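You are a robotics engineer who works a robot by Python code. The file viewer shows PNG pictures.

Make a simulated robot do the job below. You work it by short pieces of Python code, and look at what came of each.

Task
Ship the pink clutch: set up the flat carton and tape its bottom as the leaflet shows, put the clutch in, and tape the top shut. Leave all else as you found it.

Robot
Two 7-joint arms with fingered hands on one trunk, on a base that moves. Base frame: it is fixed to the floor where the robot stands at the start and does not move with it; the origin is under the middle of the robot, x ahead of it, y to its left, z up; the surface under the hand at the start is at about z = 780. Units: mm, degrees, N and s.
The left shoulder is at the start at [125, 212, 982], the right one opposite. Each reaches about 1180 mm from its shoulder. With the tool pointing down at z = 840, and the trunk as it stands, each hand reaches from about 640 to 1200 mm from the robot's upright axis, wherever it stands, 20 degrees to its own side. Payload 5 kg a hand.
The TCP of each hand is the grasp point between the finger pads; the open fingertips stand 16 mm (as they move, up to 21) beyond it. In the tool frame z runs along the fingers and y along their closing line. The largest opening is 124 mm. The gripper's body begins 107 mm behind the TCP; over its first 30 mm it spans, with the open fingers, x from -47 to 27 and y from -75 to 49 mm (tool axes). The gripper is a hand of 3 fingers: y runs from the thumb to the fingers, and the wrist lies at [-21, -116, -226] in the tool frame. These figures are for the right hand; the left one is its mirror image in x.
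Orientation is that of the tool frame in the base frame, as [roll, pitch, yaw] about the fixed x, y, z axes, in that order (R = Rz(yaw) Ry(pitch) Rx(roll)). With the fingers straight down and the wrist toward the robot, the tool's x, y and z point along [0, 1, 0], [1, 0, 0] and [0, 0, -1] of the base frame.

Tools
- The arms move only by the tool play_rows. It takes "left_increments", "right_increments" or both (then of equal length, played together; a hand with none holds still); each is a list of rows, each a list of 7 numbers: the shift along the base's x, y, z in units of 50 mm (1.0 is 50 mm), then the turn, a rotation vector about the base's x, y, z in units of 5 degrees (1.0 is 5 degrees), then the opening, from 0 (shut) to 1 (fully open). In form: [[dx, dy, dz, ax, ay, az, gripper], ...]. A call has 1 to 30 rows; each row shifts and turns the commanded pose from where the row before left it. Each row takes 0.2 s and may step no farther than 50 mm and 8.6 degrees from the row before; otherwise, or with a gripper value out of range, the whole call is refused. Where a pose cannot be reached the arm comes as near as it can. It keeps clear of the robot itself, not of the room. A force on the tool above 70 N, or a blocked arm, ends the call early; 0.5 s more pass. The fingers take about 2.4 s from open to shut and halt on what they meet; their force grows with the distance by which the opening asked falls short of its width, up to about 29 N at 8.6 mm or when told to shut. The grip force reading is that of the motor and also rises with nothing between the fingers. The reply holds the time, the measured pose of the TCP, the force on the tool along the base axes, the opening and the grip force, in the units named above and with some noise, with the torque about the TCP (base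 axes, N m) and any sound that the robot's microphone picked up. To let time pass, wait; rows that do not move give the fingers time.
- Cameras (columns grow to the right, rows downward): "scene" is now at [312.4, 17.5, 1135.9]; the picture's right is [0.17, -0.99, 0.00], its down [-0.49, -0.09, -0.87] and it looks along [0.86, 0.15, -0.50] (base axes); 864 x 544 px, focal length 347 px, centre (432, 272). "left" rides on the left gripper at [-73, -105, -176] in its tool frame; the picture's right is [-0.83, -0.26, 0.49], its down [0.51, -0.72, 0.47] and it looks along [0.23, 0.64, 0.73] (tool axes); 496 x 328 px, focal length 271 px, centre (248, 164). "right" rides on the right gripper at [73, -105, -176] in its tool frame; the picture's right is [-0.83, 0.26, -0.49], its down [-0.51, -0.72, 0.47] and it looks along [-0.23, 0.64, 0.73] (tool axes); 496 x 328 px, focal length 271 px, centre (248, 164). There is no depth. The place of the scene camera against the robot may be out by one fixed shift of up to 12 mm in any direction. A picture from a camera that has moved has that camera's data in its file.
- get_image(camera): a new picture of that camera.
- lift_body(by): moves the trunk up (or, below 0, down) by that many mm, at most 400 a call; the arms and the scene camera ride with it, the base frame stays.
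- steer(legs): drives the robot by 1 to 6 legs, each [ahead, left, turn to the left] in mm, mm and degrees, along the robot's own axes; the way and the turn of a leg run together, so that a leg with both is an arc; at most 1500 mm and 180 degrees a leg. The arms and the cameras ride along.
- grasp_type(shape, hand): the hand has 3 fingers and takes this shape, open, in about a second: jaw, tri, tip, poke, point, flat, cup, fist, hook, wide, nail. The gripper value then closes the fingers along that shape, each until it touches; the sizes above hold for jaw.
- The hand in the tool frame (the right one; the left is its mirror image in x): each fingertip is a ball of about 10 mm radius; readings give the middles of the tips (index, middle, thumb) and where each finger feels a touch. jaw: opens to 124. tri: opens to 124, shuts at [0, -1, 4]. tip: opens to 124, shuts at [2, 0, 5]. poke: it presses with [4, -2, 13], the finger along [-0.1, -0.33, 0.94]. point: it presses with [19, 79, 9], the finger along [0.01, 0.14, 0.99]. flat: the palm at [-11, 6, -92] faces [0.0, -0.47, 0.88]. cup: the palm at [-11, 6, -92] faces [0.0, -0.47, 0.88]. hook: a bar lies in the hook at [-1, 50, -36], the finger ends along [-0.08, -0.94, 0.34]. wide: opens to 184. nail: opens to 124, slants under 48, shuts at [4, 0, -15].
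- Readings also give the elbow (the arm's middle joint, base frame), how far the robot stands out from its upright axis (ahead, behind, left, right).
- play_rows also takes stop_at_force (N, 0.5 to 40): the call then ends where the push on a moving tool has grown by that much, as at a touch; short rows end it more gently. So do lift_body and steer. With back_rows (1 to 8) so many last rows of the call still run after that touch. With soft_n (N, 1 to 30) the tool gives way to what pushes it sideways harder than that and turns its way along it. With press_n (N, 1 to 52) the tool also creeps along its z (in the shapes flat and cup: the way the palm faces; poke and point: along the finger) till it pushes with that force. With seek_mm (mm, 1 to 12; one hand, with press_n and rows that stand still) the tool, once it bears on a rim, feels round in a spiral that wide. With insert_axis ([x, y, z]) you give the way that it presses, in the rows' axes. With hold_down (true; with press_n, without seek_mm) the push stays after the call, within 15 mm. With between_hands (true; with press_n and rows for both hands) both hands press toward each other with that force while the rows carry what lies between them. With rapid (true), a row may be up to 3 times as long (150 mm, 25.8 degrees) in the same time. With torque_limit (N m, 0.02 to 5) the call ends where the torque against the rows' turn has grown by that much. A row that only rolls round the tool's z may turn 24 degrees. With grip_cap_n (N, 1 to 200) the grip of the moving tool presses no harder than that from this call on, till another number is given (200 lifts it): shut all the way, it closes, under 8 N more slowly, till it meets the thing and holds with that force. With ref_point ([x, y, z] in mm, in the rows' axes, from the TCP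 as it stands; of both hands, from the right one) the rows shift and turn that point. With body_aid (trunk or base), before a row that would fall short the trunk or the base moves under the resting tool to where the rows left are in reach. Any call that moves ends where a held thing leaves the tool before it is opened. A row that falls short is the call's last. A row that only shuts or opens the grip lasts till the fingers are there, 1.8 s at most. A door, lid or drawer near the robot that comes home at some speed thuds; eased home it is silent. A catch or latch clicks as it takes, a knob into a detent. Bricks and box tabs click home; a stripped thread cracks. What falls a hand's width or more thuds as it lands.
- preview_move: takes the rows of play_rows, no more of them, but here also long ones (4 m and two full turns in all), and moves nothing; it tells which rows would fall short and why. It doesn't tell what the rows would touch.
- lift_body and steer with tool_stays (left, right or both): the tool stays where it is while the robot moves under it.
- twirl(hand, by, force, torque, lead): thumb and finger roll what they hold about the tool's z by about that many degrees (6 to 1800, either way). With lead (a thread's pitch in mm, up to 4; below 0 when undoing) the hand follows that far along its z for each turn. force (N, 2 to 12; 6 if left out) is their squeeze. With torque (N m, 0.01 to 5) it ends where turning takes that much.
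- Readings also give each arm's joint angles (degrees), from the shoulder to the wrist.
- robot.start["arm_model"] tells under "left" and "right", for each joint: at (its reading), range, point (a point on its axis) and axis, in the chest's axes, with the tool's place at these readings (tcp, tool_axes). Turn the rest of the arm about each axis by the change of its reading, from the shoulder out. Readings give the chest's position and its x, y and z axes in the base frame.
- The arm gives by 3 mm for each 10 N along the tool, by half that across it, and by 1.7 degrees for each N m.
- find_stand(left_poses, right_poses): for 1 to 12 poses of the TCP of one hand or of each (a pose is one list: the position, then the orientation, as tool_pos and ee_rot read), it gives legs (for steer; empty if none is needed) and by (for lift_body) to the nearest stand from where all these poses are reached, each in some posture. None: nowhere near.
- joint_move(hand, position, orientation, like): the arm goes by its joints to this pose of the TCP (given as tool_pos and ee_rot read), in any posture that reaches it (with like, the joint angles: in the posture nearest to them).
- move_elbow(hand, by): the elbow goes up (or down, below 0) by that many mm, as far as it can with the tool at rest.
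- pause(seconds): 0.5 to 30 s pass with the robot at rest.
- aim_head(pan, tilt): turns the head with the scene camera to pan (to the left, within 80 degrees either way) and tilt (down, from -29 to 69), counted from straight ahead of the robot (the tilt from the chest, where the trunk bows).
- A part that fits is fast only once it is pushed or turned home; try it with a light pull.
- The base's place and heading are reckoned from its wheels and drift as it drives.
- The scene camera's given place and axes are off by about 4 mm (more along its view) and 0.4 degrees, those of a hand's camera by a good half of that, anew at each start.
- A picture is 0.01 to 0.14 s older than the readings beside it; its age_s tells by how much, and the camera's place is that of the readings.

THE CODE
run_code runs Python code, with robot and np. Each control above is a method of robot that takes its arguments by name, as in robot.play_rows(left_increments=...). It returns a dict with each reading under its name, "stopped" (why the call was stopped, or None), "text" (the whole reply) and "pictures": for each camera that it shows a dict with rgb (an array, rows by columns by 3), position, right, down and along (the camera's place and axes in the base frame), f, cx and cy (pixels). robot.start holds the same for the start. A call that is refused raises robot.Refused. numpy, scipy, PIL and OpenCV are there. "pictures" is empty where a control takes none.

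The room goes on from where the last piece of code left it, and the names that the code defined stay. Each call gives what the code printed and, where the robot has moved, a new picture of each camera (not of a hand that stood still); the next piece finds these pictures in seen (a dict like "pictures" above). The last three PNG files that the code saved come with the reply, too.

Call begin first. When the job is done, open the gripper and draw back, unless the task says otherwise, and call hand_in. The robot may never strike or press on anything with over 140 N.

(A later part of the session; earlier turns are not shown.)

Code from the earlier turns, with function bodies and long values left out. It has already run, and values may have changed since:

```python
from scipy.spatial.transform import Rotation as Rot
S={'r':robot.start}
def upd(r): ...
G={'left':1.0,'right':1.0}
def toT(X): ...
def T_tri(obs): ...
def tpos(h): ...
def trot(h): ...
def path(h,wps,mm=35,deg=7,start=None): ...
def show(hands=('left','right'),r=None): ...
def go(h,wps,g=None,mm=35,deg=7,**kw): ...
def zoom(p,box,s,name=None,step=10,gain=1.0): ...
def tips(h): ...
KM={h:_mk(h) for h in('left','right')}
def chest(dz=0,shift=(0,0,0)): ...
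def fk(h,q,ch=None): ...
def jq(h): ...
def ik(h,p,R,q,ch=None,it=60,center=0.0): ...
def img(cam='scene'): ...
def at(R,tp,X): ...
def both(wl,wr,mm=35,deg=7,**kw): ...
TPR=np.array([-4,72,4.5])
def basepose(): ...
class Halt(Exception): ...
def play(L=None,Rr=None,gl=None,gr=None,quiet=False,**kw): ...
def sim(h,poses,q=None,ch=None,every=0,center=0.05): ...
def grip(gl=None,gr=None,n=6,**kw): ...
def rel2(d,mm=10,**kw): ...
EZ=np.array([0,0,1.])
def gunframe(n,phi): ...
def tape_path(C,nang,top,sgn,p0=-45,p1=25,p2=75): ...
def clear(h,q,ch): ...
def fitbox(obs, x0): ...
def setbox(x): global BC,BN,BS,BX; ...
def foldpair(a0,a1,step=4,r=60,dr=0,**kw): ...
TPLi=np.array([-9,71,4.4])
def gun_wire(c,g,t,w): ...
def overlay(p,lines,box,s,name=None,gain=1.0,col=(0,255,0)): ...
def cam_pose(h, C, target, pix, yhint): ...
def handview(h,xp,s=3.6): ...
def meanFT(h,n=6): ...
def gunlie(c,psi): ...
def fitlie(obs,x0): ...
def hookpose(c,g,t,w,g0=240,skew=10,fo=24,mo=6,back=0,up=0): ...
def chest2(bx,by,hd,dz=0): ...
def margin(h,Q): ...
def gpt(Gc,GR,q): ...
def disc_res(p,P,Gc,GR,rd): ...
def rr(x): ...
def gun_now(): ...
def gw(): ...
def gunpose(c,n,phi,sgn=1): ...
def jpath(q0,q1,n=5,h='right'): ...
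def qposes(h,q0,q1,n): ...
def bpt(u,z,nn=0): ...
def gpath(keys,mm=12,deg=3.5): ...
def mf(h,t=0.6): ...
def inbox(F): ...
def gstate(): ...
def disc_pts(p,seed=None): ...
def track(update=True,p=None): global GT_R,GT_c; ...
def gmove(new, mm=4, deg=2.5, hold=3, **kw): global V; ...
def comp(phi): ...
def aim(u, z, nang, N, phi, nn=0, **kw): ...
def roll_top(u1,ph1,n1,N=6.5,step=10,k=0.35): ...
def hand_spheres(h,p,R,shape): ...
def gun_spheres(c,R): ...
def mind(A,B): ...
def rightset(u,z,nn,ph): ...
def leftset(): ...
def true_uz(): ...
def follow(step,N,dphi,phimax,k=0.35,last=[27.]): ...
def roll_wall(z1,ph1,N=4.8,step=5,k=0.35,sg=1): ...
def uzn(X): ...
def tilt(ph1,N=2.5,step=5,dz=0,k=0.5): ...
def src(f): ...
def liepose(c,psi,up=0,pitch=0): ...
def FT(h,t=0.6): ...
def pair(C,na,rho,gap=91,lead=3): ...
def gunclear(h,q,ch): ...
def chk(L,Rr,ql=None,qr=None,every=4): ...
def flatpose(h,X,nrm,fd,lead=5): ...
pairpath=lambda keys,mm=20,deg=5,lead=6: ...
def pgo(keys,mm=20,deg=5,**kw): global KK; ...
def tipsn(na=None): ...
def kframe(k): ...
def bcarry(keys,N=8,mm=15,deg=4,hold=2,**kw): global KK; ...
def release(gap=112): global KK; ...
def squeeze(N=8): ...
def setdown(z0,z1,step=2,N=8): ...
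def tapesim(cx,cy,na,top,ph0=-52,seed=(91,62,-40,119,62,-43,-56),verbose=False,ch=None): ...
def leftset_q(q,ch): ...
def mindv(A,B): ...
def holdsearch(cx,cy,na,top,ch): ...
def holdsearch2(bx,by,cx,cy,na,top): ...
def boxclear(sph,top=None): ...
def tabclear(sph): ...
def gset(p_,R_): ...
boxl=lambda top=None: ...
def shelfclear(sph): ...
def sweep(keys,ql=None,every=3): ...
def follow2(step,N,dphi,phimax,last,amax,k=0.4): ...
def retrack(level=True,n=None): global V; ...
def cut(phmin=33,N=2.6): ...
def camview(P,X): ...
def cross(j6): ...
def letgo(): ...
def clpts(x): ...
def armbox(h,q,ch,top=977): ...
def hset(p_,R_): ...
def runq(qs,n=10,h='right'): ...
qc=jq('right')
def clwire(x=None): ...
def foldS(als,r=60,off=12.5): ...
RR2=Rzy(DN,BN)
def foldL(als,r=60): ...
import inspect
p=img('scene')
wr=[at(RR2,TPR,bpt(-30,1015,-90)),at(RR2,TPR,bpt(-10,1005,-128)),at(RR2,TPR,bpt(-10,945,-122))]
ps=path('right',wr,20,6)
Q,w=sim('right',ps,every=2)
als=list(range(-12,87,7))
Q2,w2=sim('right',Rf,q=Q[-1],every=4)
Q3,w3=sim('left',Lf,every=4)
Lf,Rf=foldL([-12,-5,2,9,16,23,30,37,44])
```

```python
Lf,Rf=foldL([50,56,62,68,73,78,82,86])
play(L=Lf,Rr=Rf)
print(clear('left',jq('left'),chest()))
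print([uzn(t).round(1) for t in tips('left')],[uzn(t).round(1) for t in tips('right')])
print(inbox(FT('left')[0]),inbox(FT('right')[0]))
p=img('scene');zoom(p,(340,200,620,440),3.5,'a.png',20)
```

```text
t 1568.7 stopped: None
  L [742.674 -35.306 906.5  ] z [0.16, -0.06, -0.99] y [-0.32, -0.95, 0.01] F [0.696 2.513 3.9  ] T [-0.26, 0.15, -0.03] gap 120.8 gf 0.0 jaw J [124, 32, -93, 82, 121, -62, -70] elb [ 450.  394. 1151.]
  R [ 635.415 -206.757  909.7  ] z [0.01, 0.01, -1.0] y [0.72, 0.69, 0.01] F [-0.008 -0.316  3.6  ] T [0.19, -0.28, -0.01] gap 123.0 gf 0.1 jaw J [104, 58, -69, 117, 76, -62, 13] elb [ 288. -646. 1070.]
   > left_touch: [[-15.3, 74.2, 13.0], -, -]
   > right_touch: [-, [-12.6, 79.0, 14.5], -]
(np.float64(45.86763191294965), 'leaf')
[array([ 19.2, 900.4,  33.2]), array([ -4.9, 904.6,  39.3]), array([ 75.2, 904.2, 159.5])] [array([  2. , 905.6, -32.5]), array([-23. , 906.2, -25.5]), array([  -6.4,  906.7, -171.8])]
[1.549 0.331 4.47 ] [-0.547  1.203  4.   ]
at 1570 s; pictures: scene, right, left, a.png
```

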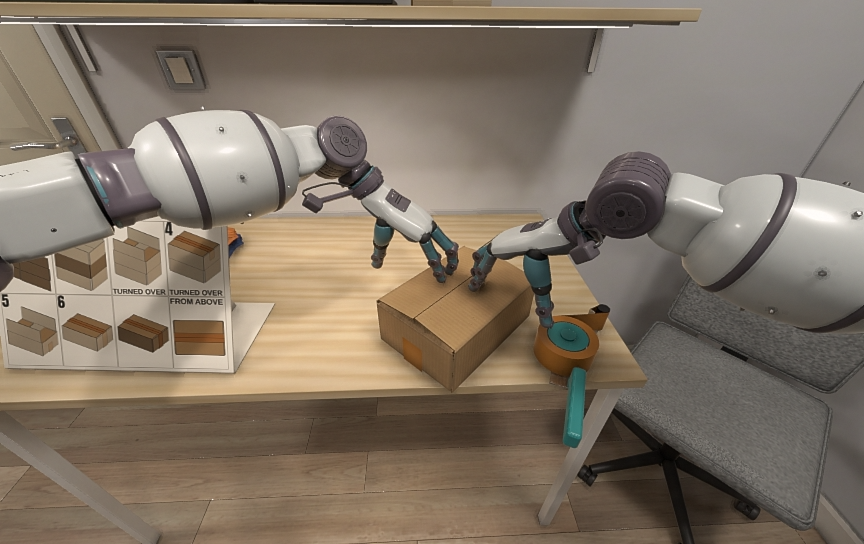

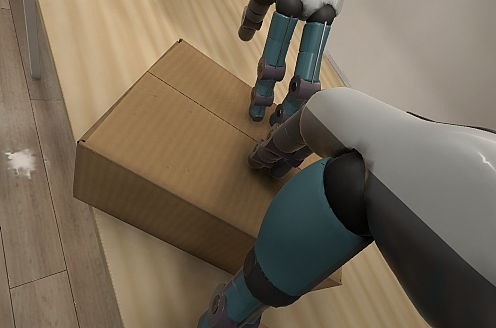

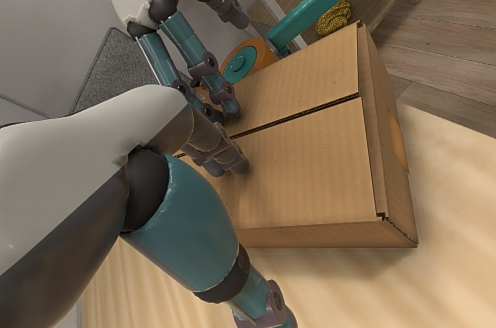

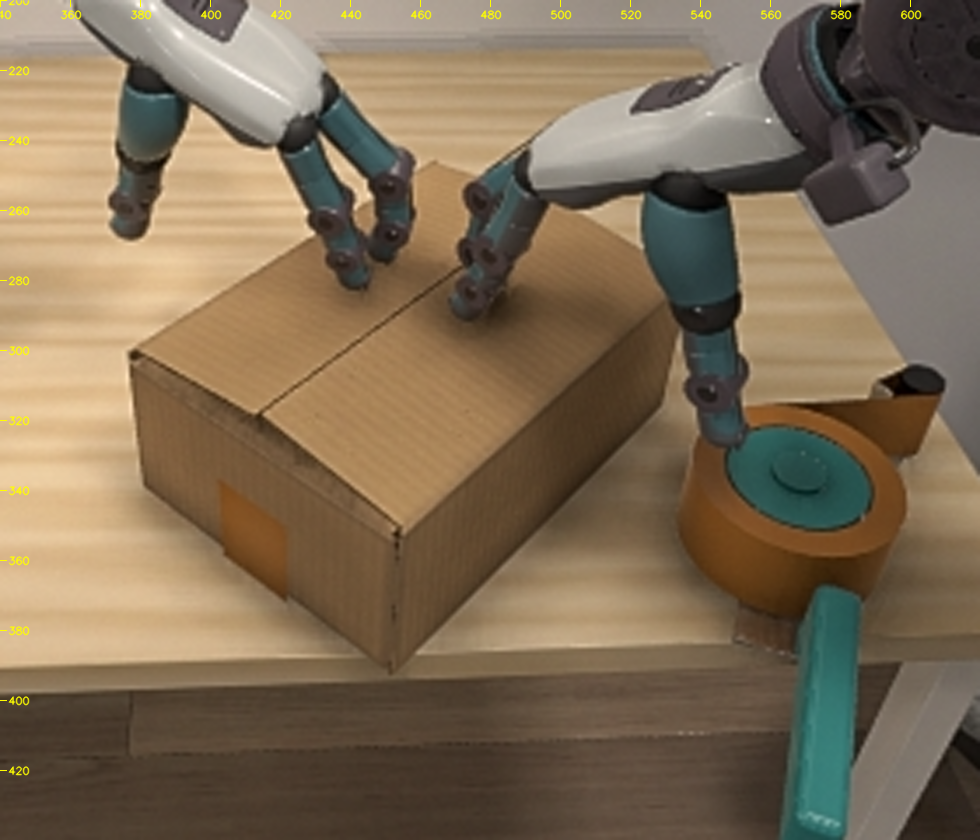

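```python
PL=tpos('left').copy();PR=tpos('right').copy();RLn=trot('left');RRn=trot('right')
for dl,dr in((0,-4),(-3,-3),(-3,-3),(-2,-2),(-2,-2)):
    PL=PL+EZ*dl;PR=PR+EZ*dr
    play(L=[(PL,RLn)]*3,Rr=[(PR,RRn)]*3,quiet=True)
    r=upd(robot.pause(seconds=0.5));fl=inbox(toT(r['left_mean force']));fr=inbox(toT(r['right_mean force']))
    print(uzn(tips('left')[0]).round(1),uzn(tips('right')[0]).round(1),uzn(tips('right')[1]).round(1),fl,fr)
    if fl[2]+fr[2]>15: break
p=img('scene');zoom(p,(340,200,620,440),3.5,'a.png',20)
```

```text
[ 18.2 899.8  36.9] [  2.  901.3 -32.1] [-22.2 902.4 -29.1] [-0.318  0.534  4.23 ] [-0.3    1.138  3.72 ]
[ 19.1 896.8  33.3] [  2.5 899.1 -32.7] [-22.8 899.4 -30.5] [-1.164  1.135  3.39 ] [-0.12  -1.633  3.48 ]
[ 17.6 896.6  33.7] [  2.3 894.7 -30.9] [-21.3 895.  -26.5] [ 1.436 -0.569  3.24 ] [ 0.227 -2.006  4.69 ]
[ 17.8 893.   34.5] [  3.5 895.2 -32.2] [-21.4 895.7 -28.7] [-0.29  -0.575  4.18 ] [-0.47  -1.015  5.54 ]
[ 17.6 892.9  33.8] [  1.8 894.5 -30.5] [-22.2 894.7 -27.8] [-0.546 -1.57   7.44 ] [ 0.07  -1.963  9.83 ]
at 1578 s; pictures: scene, right, left, a.png
```

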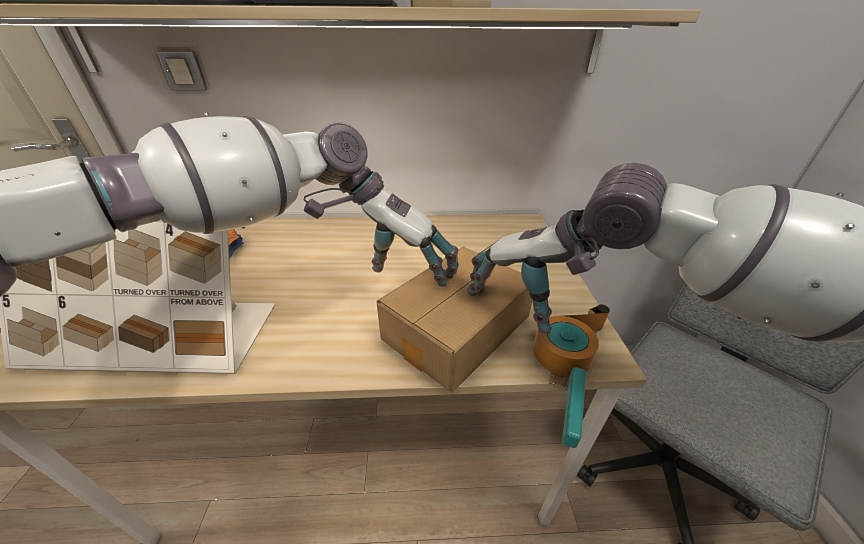

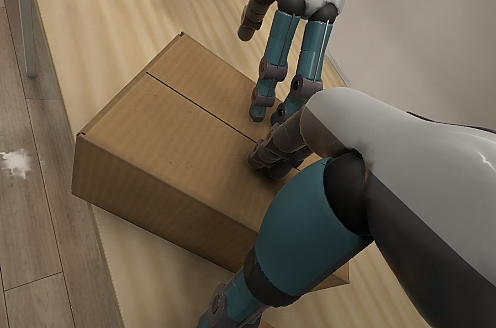

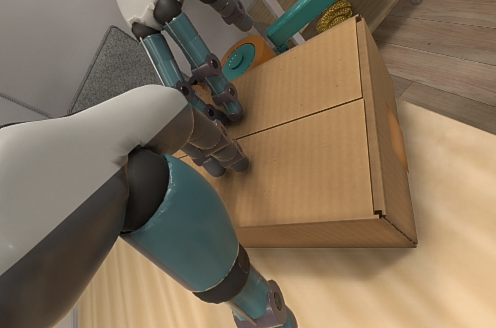

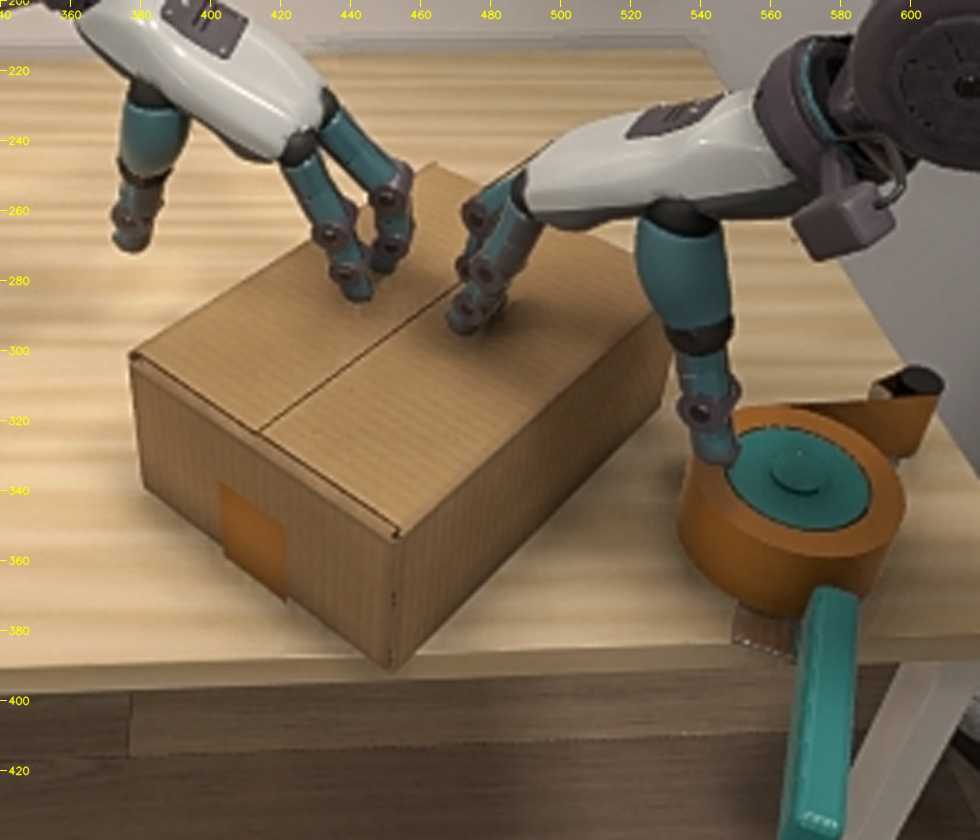

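```python
def zz(x,y,box=(340,200),s=3.5): return (box[0]+x/s,box[1]+y/s)
pS=p
for top in (882,885,888):
    obs=[(pS,*zz(130,356),(131.5,91,top)),(pS,*zz(399,536),(131.5,-91,top)),(pS,*zz(143,487),(131.5,91,780)),(pS,*zz(392,670),(131.5,-91,780)),(pS,*zz(660,406),(-131.5,-91,780)),(pS,*zz(434,162),(-131.5,91,top)),(pS,*zz(259,433),(130,0,top))]
    x=fitbox(obs,BX)
pr=img('right');pl=img('left')
TOP=886;T0=886
overlay(pS,boxl(887),(340,200,620,440),3.5,'a.png')
overlay(pr,boxl(887)+[[bpt(131,886,0),bpt(-131,886,0)]],(0,0,496,328),2,'b.png')
overlay(pl,boxl(887)+[[bpt(131,886,0),bpt(-131,886,0)]],(0,0,496,328),2,'c.png');None
```

```text
box [ 699.489 -131.3     44.874] res [ 0.1 -0.5  0.1  0.   0.9  0.3 -0.4  1.  -0.5 -1.4  0.8 -1.2 -0.9  0.9]
box [ 697.91  -131.128   44.959] res [-0.2 -1.1  0.4 -0.4  0.8  1.  -0.2  1.8 -0.4 -1.   0.8 -1.9 -0.9  0.3]
box [ 696.329 -130.957   45.045] res [-0.5 -1.7  0.6 -0.9  0.7  1.6 -0.1  2.6 -0.3 -0.5  0.8 -2.7 -1.  -0.2]
at 1580 s; pictures: a.png, b.png, c.png
```

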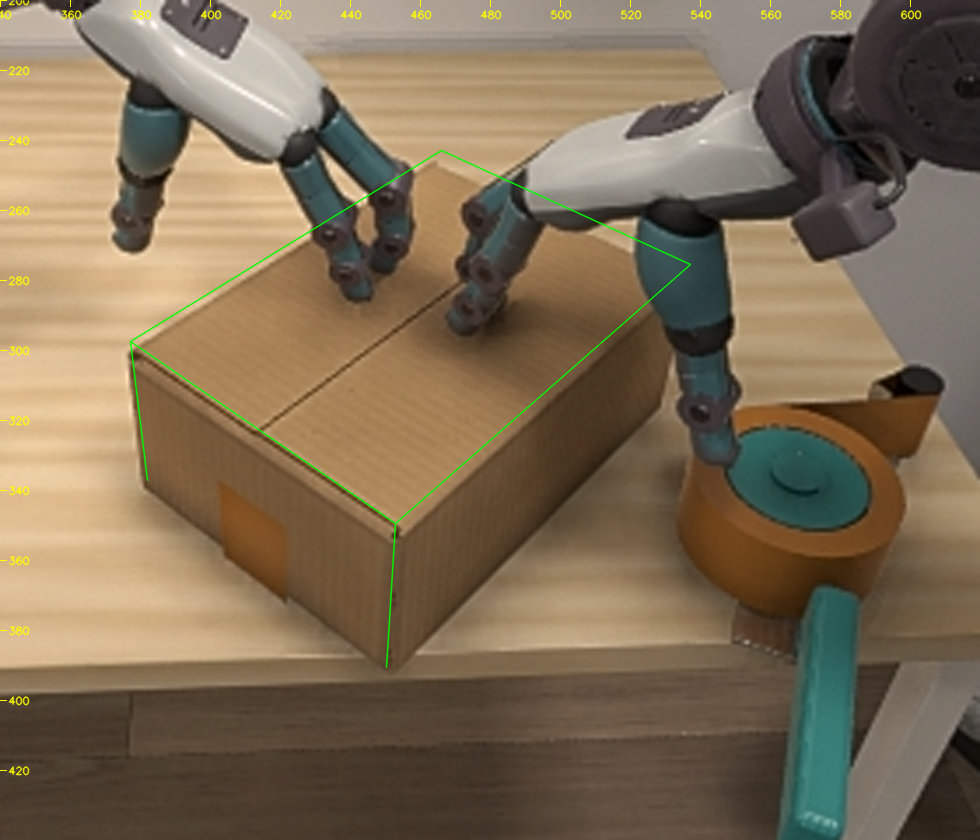

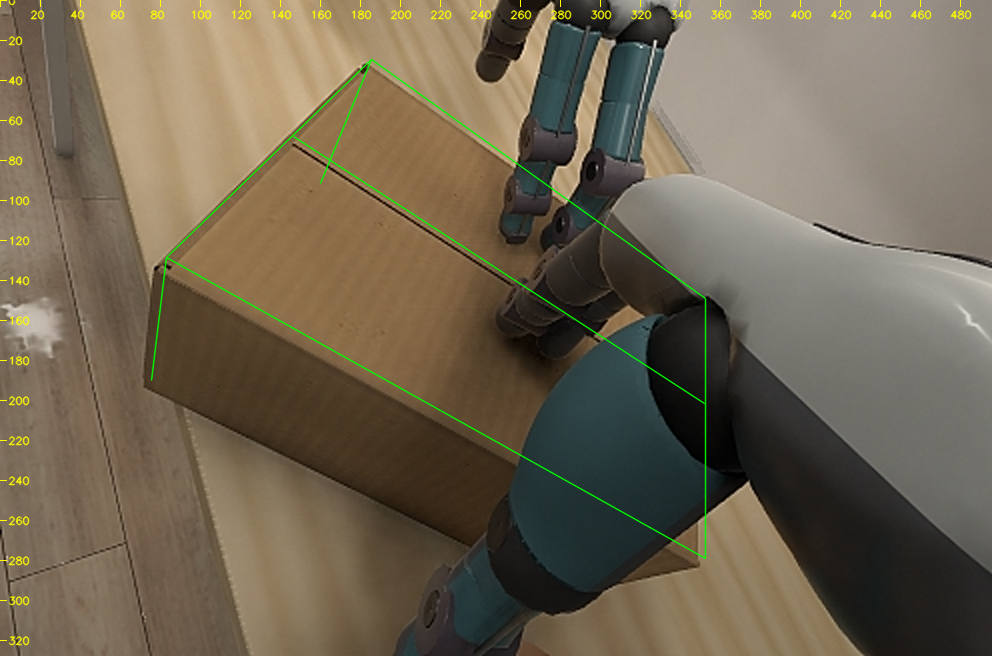

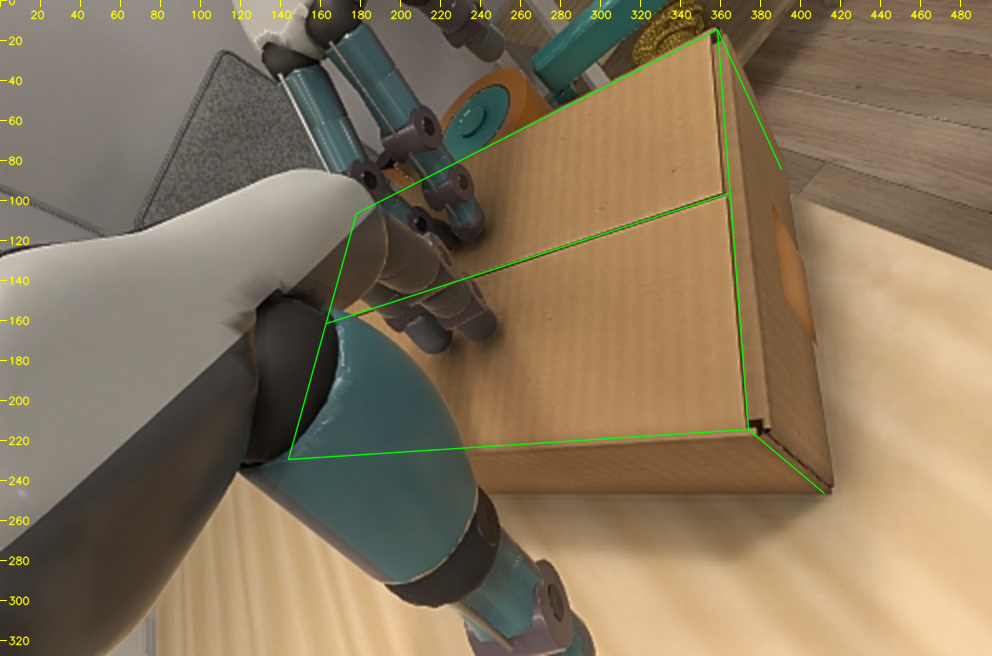

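```python
for top in (883,885):
    obs=[(pS,*zz(130,356),(131.5,91,top-2)),(pS,*zz(399,536),(131.5,-91,top-2)),(pS,*zz(143,487),(132,91,780)),(pS,*zz(392,670),(132,-91,780)),(pS,*zz(660,406),(-132,-91,780)),(pS,*zz(434,162),(-131.5,91,top-2)),(pS,*zz(259,433),(130,0,top))]
    obs=[(o[0],o[1]-1,o[2]-2,o[3]) for o in obs]
    obs+=[(pr,71.5,193,(132,-91,780)),(pr,349.5,282.5,(-132,-91,780)),(pr,146.5,72.5,(129,0,top)),(pl,416.5,245.5,(132,91,780)),(pl,361,96.5,(129,0,top))]
    x=fitbox(obs,BX)
print(T_tri([(pr,146.5,72.5),(pl,361,96.5),(pS,*(np.array(zz(259,433))-[1,2]))]), uzn(T_tri([(pr,146.5,72.5),(pl,361,96.5),(pS,*(np.array(zz(259,433))-[1,2]))])[0]))
```

```text
box [ 711.694 -128.466   49.037] res [  1.    1.6   5.8  -2.9   1.6   2.1   4.8  -2.3  -4.6  -6.7  -5.1  -1.8   2.4  -0.1  14.1   4.5 -54.4  -0.9   4.5   3.1   0.8  -2.2  -3.8   2.4]
box [ 711.542 -128.422   49.028] res [  0.8   0.8   5.9  -3.7   1.5   2.2   4.8  -2.2  -4.6  -6.6  -5.   -2.5   2.4  -0.8  13.9   4.5 -54.5  -0.8   4.9   1.5   1.   -2.3  -4.6   0.9]
(array([611.66 , -40.364, 884.272]), array([1.3, 1.4, 0.8])) [129.119 884.272  -1.805]
at 1580 s; pictures: none, as the robot has not moved
```

```python
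obs=[o for o in obs if not (o[0] is pr and o[1]==349.5)]
x=fitbox(obs,BX);setbox(x);TOP=885;T0=885
overlay(pr,boxl(885)+[[bpt(131,884.5,0),bpt(-131,884.5,0)]],(0,0,496,328),2,'b.png')
overlay(pl,boxl(885)+[[bpt(131,884.5,0),bpt(-131,884.5,0)]],(0,0,496,328),2,'c.png');None
```

```text
box [ 702.457 -130.92    45.048] res [ 1.   0.2  1.   0.2  1.7  1.5  0.4  1.7 -0.  -0.6  1.3 -0.3 -0.   0.5  3.2 -1.4  0.4 -2.  -0.6 -0.9  2.1 -0.6]
at 1580 s; pictures: b.png, c.png
```

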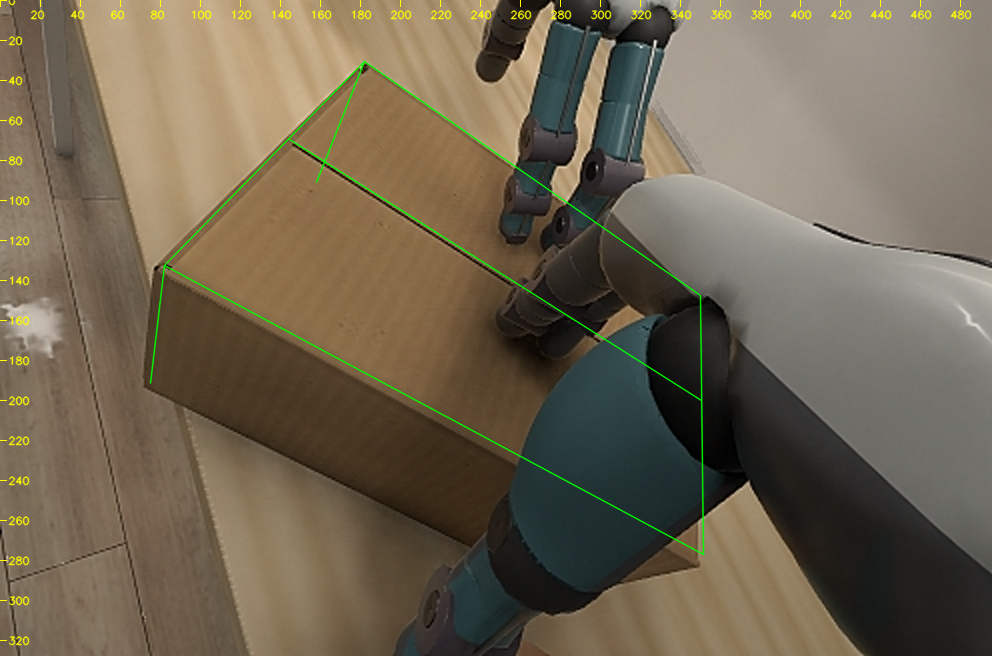

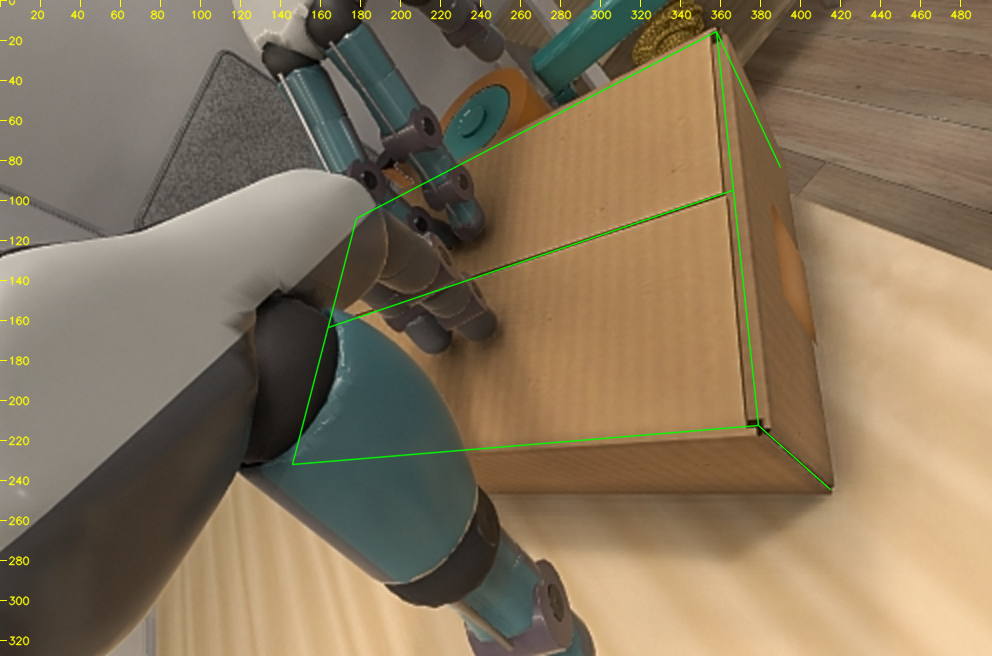

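```python
setbox([701.7,-131.5,44.7])
print(basepose(),S['r']['trunk travel'] if 'trunk travel' in S['r'] else [k for k in S['r'] if 'trunk' in k], chest()[0])
for bx in (-64,-40,-20):
    for dz in (0,-60,-100):
        print(bx,dz,end=' ');tapesim(701.7,-131.5,44.7,885,ch=chest2(bx,-40.4,-0.6,dz))
print('tall ref',end=' ');tapesim(701.7,-131.5,44.7,973.5,ch=chest2(-67,-40.4,-0.6,0))
```

```text
(array([-63.522, -40.544]), -0.6) ['trunk travel left (down, up)'] [   5.564  -38.035 1159.7  ]
-64 0 (701.7, -131.5, 44.7, 885) err 0 min [75, 14, -100, 33, -68, -96, -81] max [103, 44, -34, 136, 89, -52, -32] |J6|min 52 clear 90 shelf
-64 -60 (701.7, -131.5, 44.7, 885) err 0 min [83, 12, -103, 35, -60, -102, -76] max [110, 42, -34, 136, 87, -56, -31] |J6|min 56 clear 81 table
-64 -100 (701.7, -131.5, 44.7, 885) err 0 min [88, 11, -104, 35, -54, -104, -74] max [117, 42, -35, 136, 86, -59, -31] |J6|min 59 clear 61 table
-40 0 (701.7, -131.5, 44.7, 885) err 0 min [73, 13, -102, 44, -70, -100, -75] max [101, 46, -35, 138, 89, -52, -30] |J6|min 52 clear 90 shelf
-40 -60 (701.7, -131.5, 44.7, 885) err 0 min [81, 11, -105, 46, -61, -106, -71] max [112, 45, -35, 139, 87, -57, -29] |J6|min 57 clear 60 table
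-40 -100 (701.7, -131.5, 44.7, 885) err 0 min [86, 9, -106, 46, -55, -109, -69] max [120, 44, -35, 139, 86, -60, -29] |J6|min 60 clear 39 table
-20 0 (701.7, -131.5, 44.7, 885) err 0 min [71, 12, -103, 51, -71, -103, -71] max [102, 47, -36, 140, 89, -52, -28] |J6|min 52 clear 77 table
-20 -60 (701.7, -131.5, 44.7, 885) err 0 min [79, 9, -106, 52, -62, -110, -67] max [114, 46, -36, 141, 88, -57, -28] |J6|min 57 clear 42 table
-20 -100 (701.7, -131.5, 44.7, 885) err 0 min [85, 7, -108, 53, -55, -113, -67] max [122, 46, -36, 140, 87, -60, -27] |J6|min 60 clear 19 table
tall ref (701.7, -131.5, 44.7, 973.5) err 0 min [87, 11, -104, 34, -56, -103, -76] max [115, 42, -34, 136, 86, -58, -31] |J6|min 58 clear 25 shelf
at 1580 s; pictures: none, as the robot has not moved
```

```python
hL2=bpt(15,885,89.5);hR2=bpt(-10,885,-89.5)
Lf,Rf=foldL([88,82,75,68,60,52,45])
play(L=Lf,Rr=Rf,quiet=True)
print(inbox(FT('left')[0]),inbox(FT('right')[0]))
both([(tpos('left')+EZ*60+BN*25,None)],[(tpos('right')+EZ*60-BN*10,None)],mm=15)
p=img('scene');zoom(p,(340,200,620,440),3.5,'a.png',20);None
```

```text
[-0.405  0.126 -0.05 ] [ 0.074 -0.119 -0.07 ]
t 1584.4 stopped: None
  L [781.15    3.018 996.9  ] z [0.16, -0.04, -0.99] y [-0.31, -0.95, -0.01] F [-0.515 -0.367  0.5  ] T [0.01, 0.0, -0.02] gap 118.3 gf 0.2 jaw J [129, 32, -91, 74, 125, -71, -72] elb [ 454.  389. 1193.]
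  R [ 604.871 -232.722  996.5  ] z [-0.03, -0.01, -1.0] y [0.72, 0.7, -0.03] F [-0.433  0.39   0.1  ] T [-0.03, 0.01, 0.02] gap 123.1 gf 0.1 jaw J [110, 62, -64, 119, 85, -70, 12] elb [ 272. -657. 1105.]
at 1584 s; pictures: scene, right, left, a.png
```

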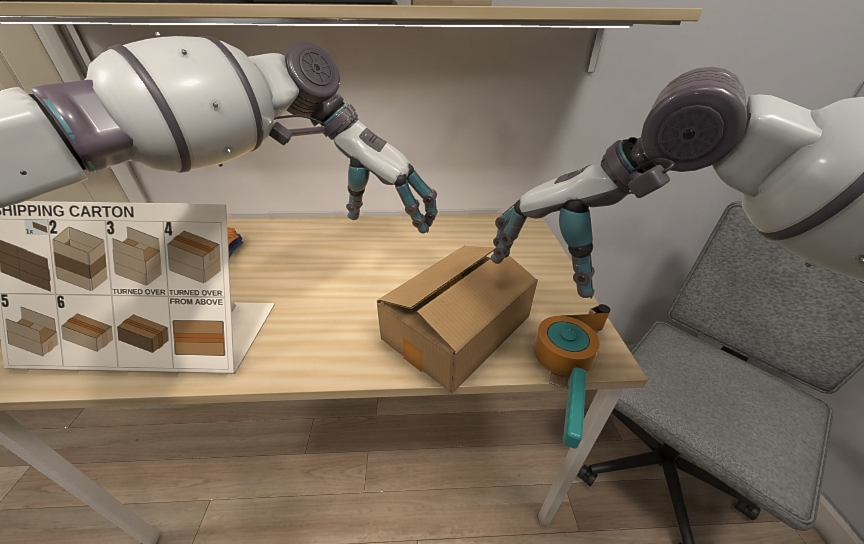

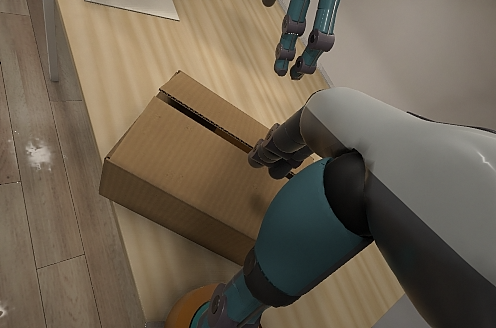

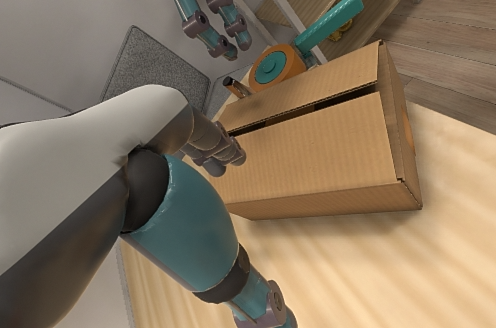

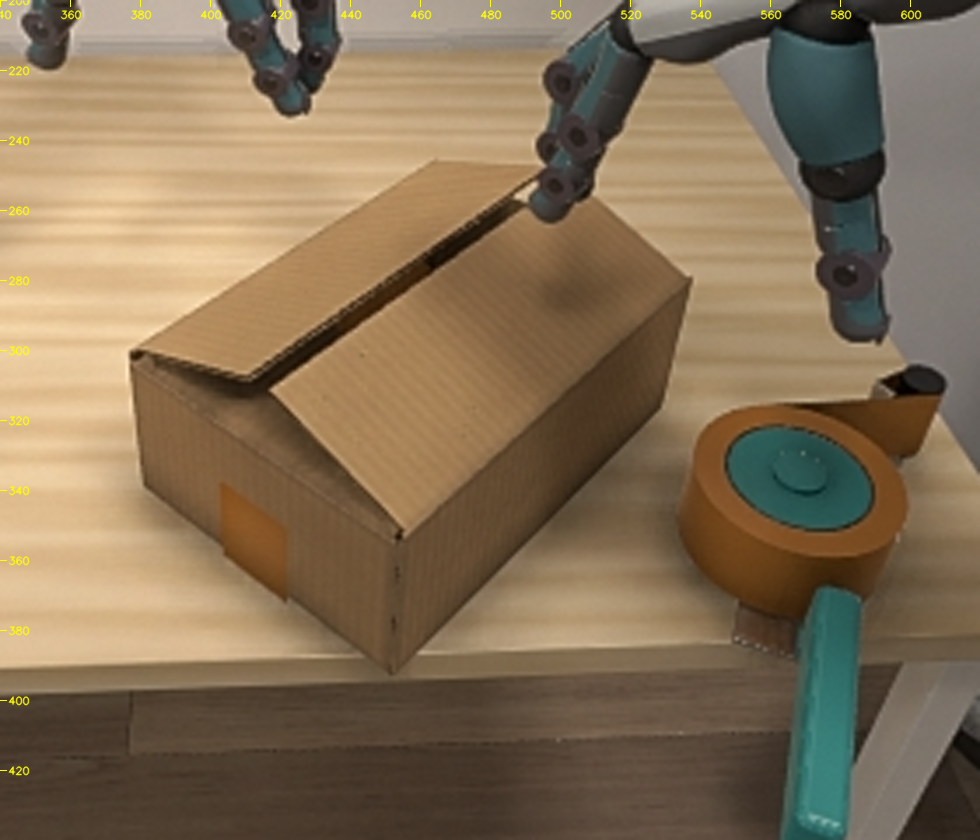

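```python
pS=p
x=fitlie([(pS,604.3-1,308-2,(0,0,24)),(pS,568.3-1,336.3-2,(109.6,59.9,24))],[693.7,-422,-25.7])
r=upd(robot.steer(legs=[[-65,0,0]]));print(basepose());show()
GLp=gunlie((693.7,-422),-25.7)
hp=hookpose(*GLp,g0=246,back=85,up=215);print(hp[0],hp[1].as_matrix())
qh,e1,e2,pts=ik('right',*hp,np.array([83,73,-34,128,-84,86,-8.]),center=0.05,it=60);print(qh,e1,e2,pts[3],pts[5])
print(KM['right']['lo'],KM['right']['hi'])
```

```text
gun [ 691.871 -423.709  -25.776] [-0.  0.  0. -0.]
(array([-130.316,  -36.182]), -0.2)
t 1586.0 stopped: None
  L [714.516   2.41  995.4  ] z [0.16, -0.04, -0.99] y [-0.31, -0.95, -0.01] F [ 0.199  0.375 -0.5  ] T [-0.02, 0.04, 0.02] gap 118.3 gf 0.1 jaw J [129, 32, -91, 74, 125, -71, -72] elb [ 385.  391. 1195.]
  R [ 539.069 -232.971  994.8  ] z [-0.03, -0.01, -1.0] y [0.72, 0.7, -0.03] F [ 0.72  -0.303 -0.1  ] T [-0.02, 0.02, 0.0] gap 123.1 gf 0.0 jaw J [110, 62, -64, 119, 85, -70, 12] elb [ 206. -658. 1107.]
[ 491.788 -312.314 1007.953] [[ 0.812 -0.275  0.515]
 [-0.584 -0.383  0.716]
 [-0.    -0.882 -0.471]]
[ 85.055  75.182 -37.794 127.859 -85.399  82.712  -5.829] 1.4799502773803015e-05 4.096948170687537e-06 [  83.223 -707.087 1082.59 ] [ 390.28  -417.105 1216.291]
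[ -66.  -23. -147.    2. -164. -115. -172.] [170. 147. 147. 144. 164. 115. 172.]
at 1586 s; pictures: scene, right, left
```

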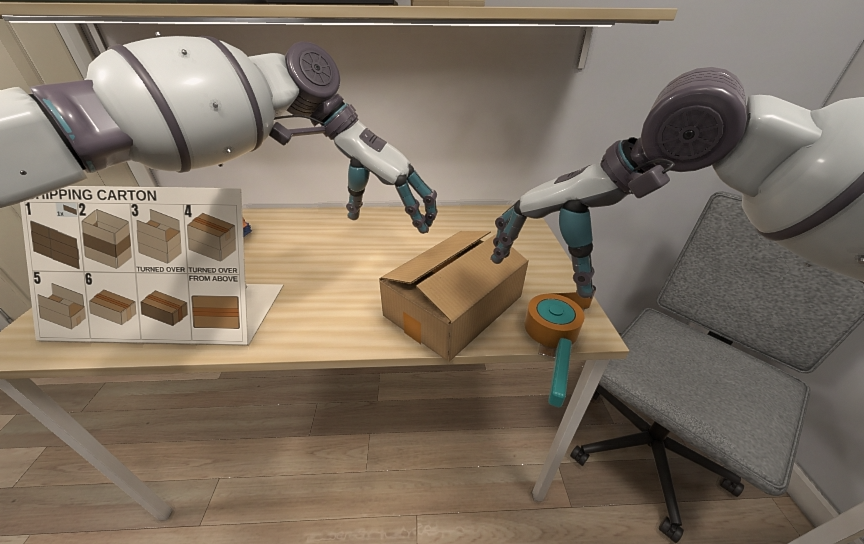

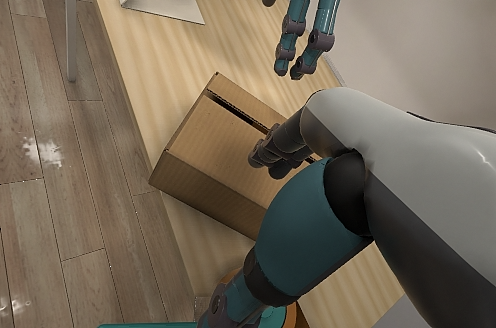

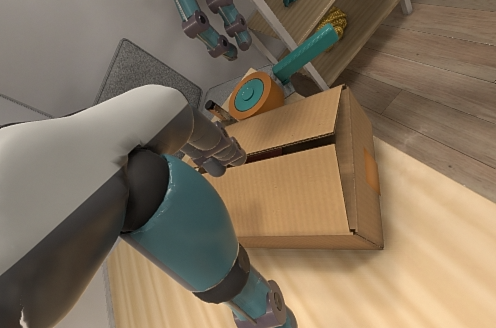

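```python
def simq(qs,n=4):
    qc=jq('right');LS=leftset()
    for q in qs:
        for f in np.linspace(0,1,n+1)[1:]:
            qq=qc*(1-f)+np.array(q)*f;p_,R_,ax,pt=fk('right',qq);hs=hset(p_,Rot.from_matrix(R_))
            print(qq.round().astype(int).tolist(),'tcp',p_.round(),'wr',pt[5].round(),'elb',pt[3].round(),'box %.0f shelf %.0f left %.0f'%(boxclear(hs,915),shelfclear(hs),mindv(LS,hs)),'arm %.0f %s'%clear('right',qq,chest()))
        qc=np.array(q,float)
q1=np.array([100,72,-45,122,20,-24,5.]);q2=q1.copy();q2[5]=24
simq([q1,q2,qh])
```

```text
[108, 64, -60, 120, 69, -59, 10] tcp [ 613. -263. 1051.] wr [ 464. -351. 1237.] elb [ 185. -668. 1103.] box 131 shelf 297 left 135 arm 371 shelf
[105, 67, -55, 120, 52, -47, 8] tcp [ 661. -299. 1132.] wr [ 450. -376. 1252.] elb [ 164. -679. 1102.] box 196 shelf 210 left 195 arm 378 table
[102, 69, -50, 121, 36, -36, 7] tcp [ 676. -329. 1224.] wr [ 435. -399. 1266.] elb [ 143. -689. 1102.] box 273 shelf 175 left 261 arm 386 table
[100, 72, -45, 122, 20, -24, 5] tcp [ 659. -346. 1312.] wr [ 418. -421. 1282.] elb [ 121. -698. 1105.] box 347 shelf 207 left 320 arm 402 table
[100, 72, -45, 122, 20, -12, 5] tcp [ 637. -302. 1332.] wr [ 418. -421. 1282.] elb [ 121. -698. 1105.] box 348 shelf 234 left 307 arm 406 shelf
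[100, 72, -45, 122, 20, 0, 5] tcp [ 606. -263. 1348.] wr [ 418. -421. 1282.] elb [ 121. -698. 1105.] box 349 shelf 251 left 300 arm 411 shelf
[100, 72, -45, 122, 20, 12, 5] tcp [ 566. -230. 1361.] wr [ 418. -421. 1282.] elb [ 121. -698. 1105.] box 352 shelf 276 left 305 arm 414 shelf
[100, 72, -45, 122, 20, 24, 5] tcp [ 520. -205. 1369.] wr [ 418. -421. 1282.] elb [ 121. -698. 1105.] box 354 shelf 310 left 317 arm 414 shelf
[96, 73, -43, 123, -6, 39, 2] tcp [ 475. -177. 1302.] wr [ 412. -420. 1264.] elb [ 112. -700. 1098.] box 337 shelf 349 left 295 arm 392 table
[93, 74, -41, 125, -33, 53, 0] tcp [ 454. -175. 1198.] wr [ 405. -419. 1248.] elb [ 102. -703. 1092.] box 252 shelf 380 left 260 arm 376 table
[89, 74, -40, 126, -59, 68, -3] tcp [ 464. -220. 1087.] wr [ 398. -418. 1232.] elb [  93. -705. 1087.] box 169 shelf 395 left 244 arm 372 table
[85, 75, -38, 128, -85, 83, -6] tcp [ 492. -312. 1008.] wr [ 390. -417. 1216.] elb [  83. -707. 1083.] box 194 shelf 394 left 261 arm 379 table
at 1586 s; pictures: none, as the robot has not moved
```

```python
runq([q1]);print(jq('right').round())
qc=jq('right');q2=qc.copy();q2[5]=24
runq([q2]);print(jq('right').round())
```

```text
min clear 18 12
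Traceback (most recent call last):
  File "code266", line 1, in <module>
    runq([q1]);print(jq('right').round())
    ~~~~^^^^^^
  File "code223", line 13, in runq
    if mc<35: raise Halt('near')
              ^^^^^^^^^^^^^^^^^^
Halt: near
at 1586 s; pictures: none, as the robot has not moved
```

```python
def runq(qs,n=10,h='right',top=918):
    qc=jq(h);off=tpos(h)-fk(h,qc)[0];ps=[]
    for q in qs:
        m=max(2,int(np.ceil(max(np.abs(q-qc).max()/9,abs(q[5]-qc[5])/4))));ps+=qposes(h,qc,q,m);qc=q
    ps=[(p_+off,R_) for p_,R_ in ps]
    mc=min(min(boxclear(hset(*x),top),shelfclear(hset(*x))) for x in ps);print('min clear',round(mc),len(ps))
    if mc<35: raise Halt('near')
    return play(Rr=ps) if h=='right' else play(L=ps)
runq([q1]);print(jq('right').round())
```

```text
min clear 76 12
t 1589.4 stopped: None
  R [ 659.112 -345.491 1312.1  ] z [0.99, -0.15, -0.05] y [0.15, 0.85, 0.51] F [ 0.154 -0.162  0.8  ] T [-0.04, -0.02, 0.0] gap 123.1 gf 0.0 jaw J [102, 72, -48, 122, 19, -24, 7] elb [ 118. -698. 1109.]
[102.  72. -48. 122.  19. -24.   7.]
at 1589 s; pictures: scene, right
```

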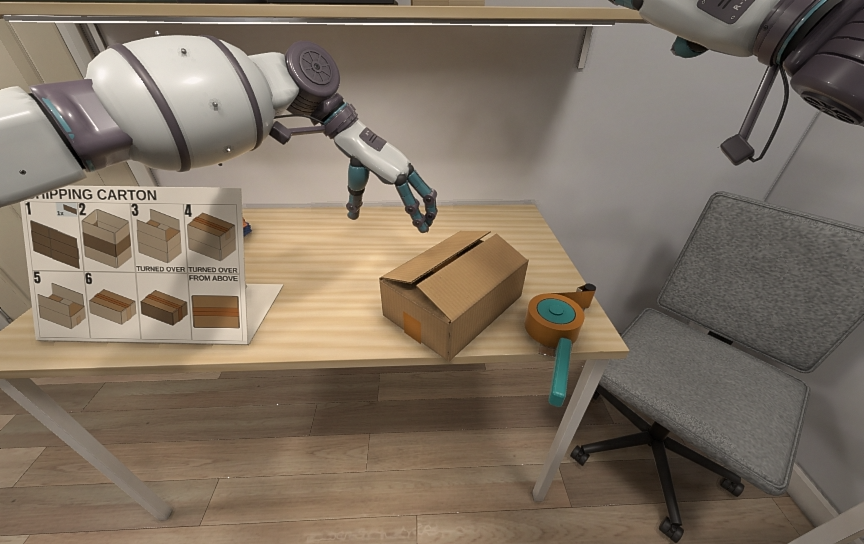

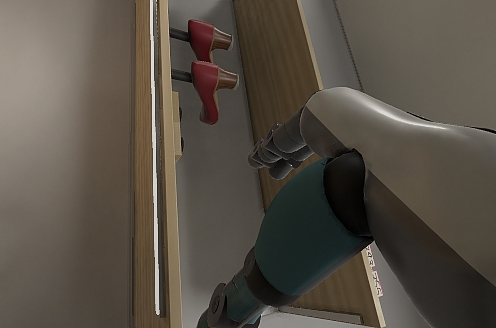

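```python
qc=jq('right');q2=qc.copy();q2[5]=24
runq([q2]);print(jq('right').round())
```

```text
min clear 219 12
t 1592.3 stopped: None
  R [ 519.436 -206.034 1364.8  ] z [0.78, 0.56, 0.27] y [-0.62, 0.69, 0.36] F [0.096 0.029 0.4  ] T [-0.0, -0.02, 0.03] gap 123.1 gf 0.1 jaw J [102, 72, -47, 122, 19, 24, 7] elb [ 118. -699. 1109.]
[102.  72. -47. 122.  19.  24.   7.]
at 1592 s; pictures: scene, right
```

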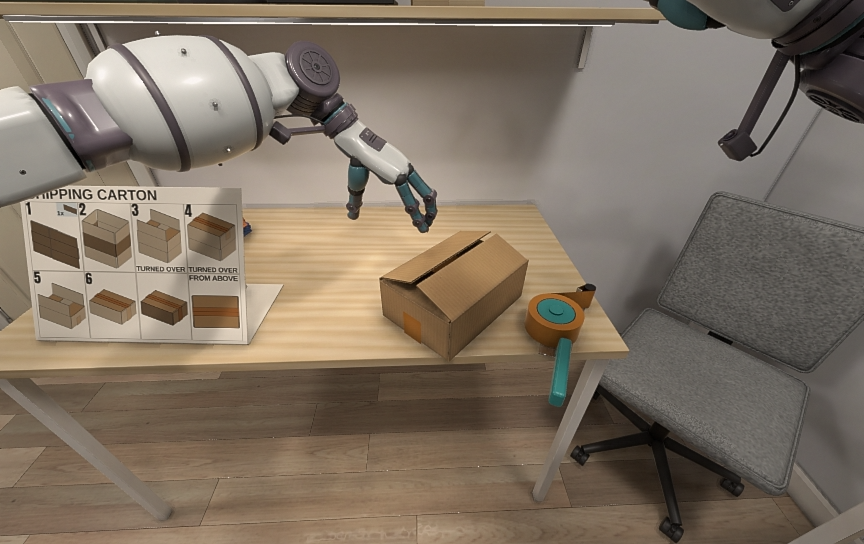

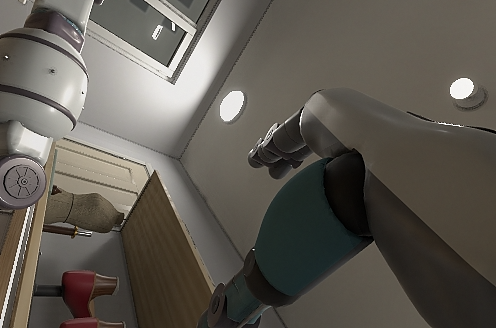

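```python
runq([qh]);go('right',[hp],quiet=True)
r=upd(robot.grasp_type(shape='hook',hand='right'));G['right']=1.0
show(['right'])
pr=img('right');pS=img('scene')
overlay(pr,gun_wire(*GLp),(0,0,496,328),2,'a.png')
zoom(pr,(0,0,496,328),2,'b.png',20)
overlay(pS,gun_wire(*GLp)+boxl(885),(360,220,640,420),3.5,'c.png');None
```

```text
min clear 166 15
t 1596.4 stopped: None
  R [ 492.398 -310.504 1006.7  ] z [0.51, 0.72, -0.47] y [-0.27, -0.38, -0.88] F [ 0.433 -0.39  -0.3  ] T [0.0, -0.04, 0.02] gap 123.1 gf 0.0 jaw J [108, 79, -64, 128, -83, 76, -6] elb [  75. -711. 1136.]
t 1598.5 stopped: None
  R [ 491.564 -312.223 1006.6  ] z [0.51, 0.72, -0.47] y [-0.27, -0.38, -0.88] F [0.111 0.661 0.1  ] T [-0.01, 0.03, 0.0] gap 40.1 gf 0.0 hook J [108, 79, -64, 128, -83, 76, -6] elb [  73. -714. 1132.]
at 1599 s; pictures: scene, right, a.png, b.png, c.png
```

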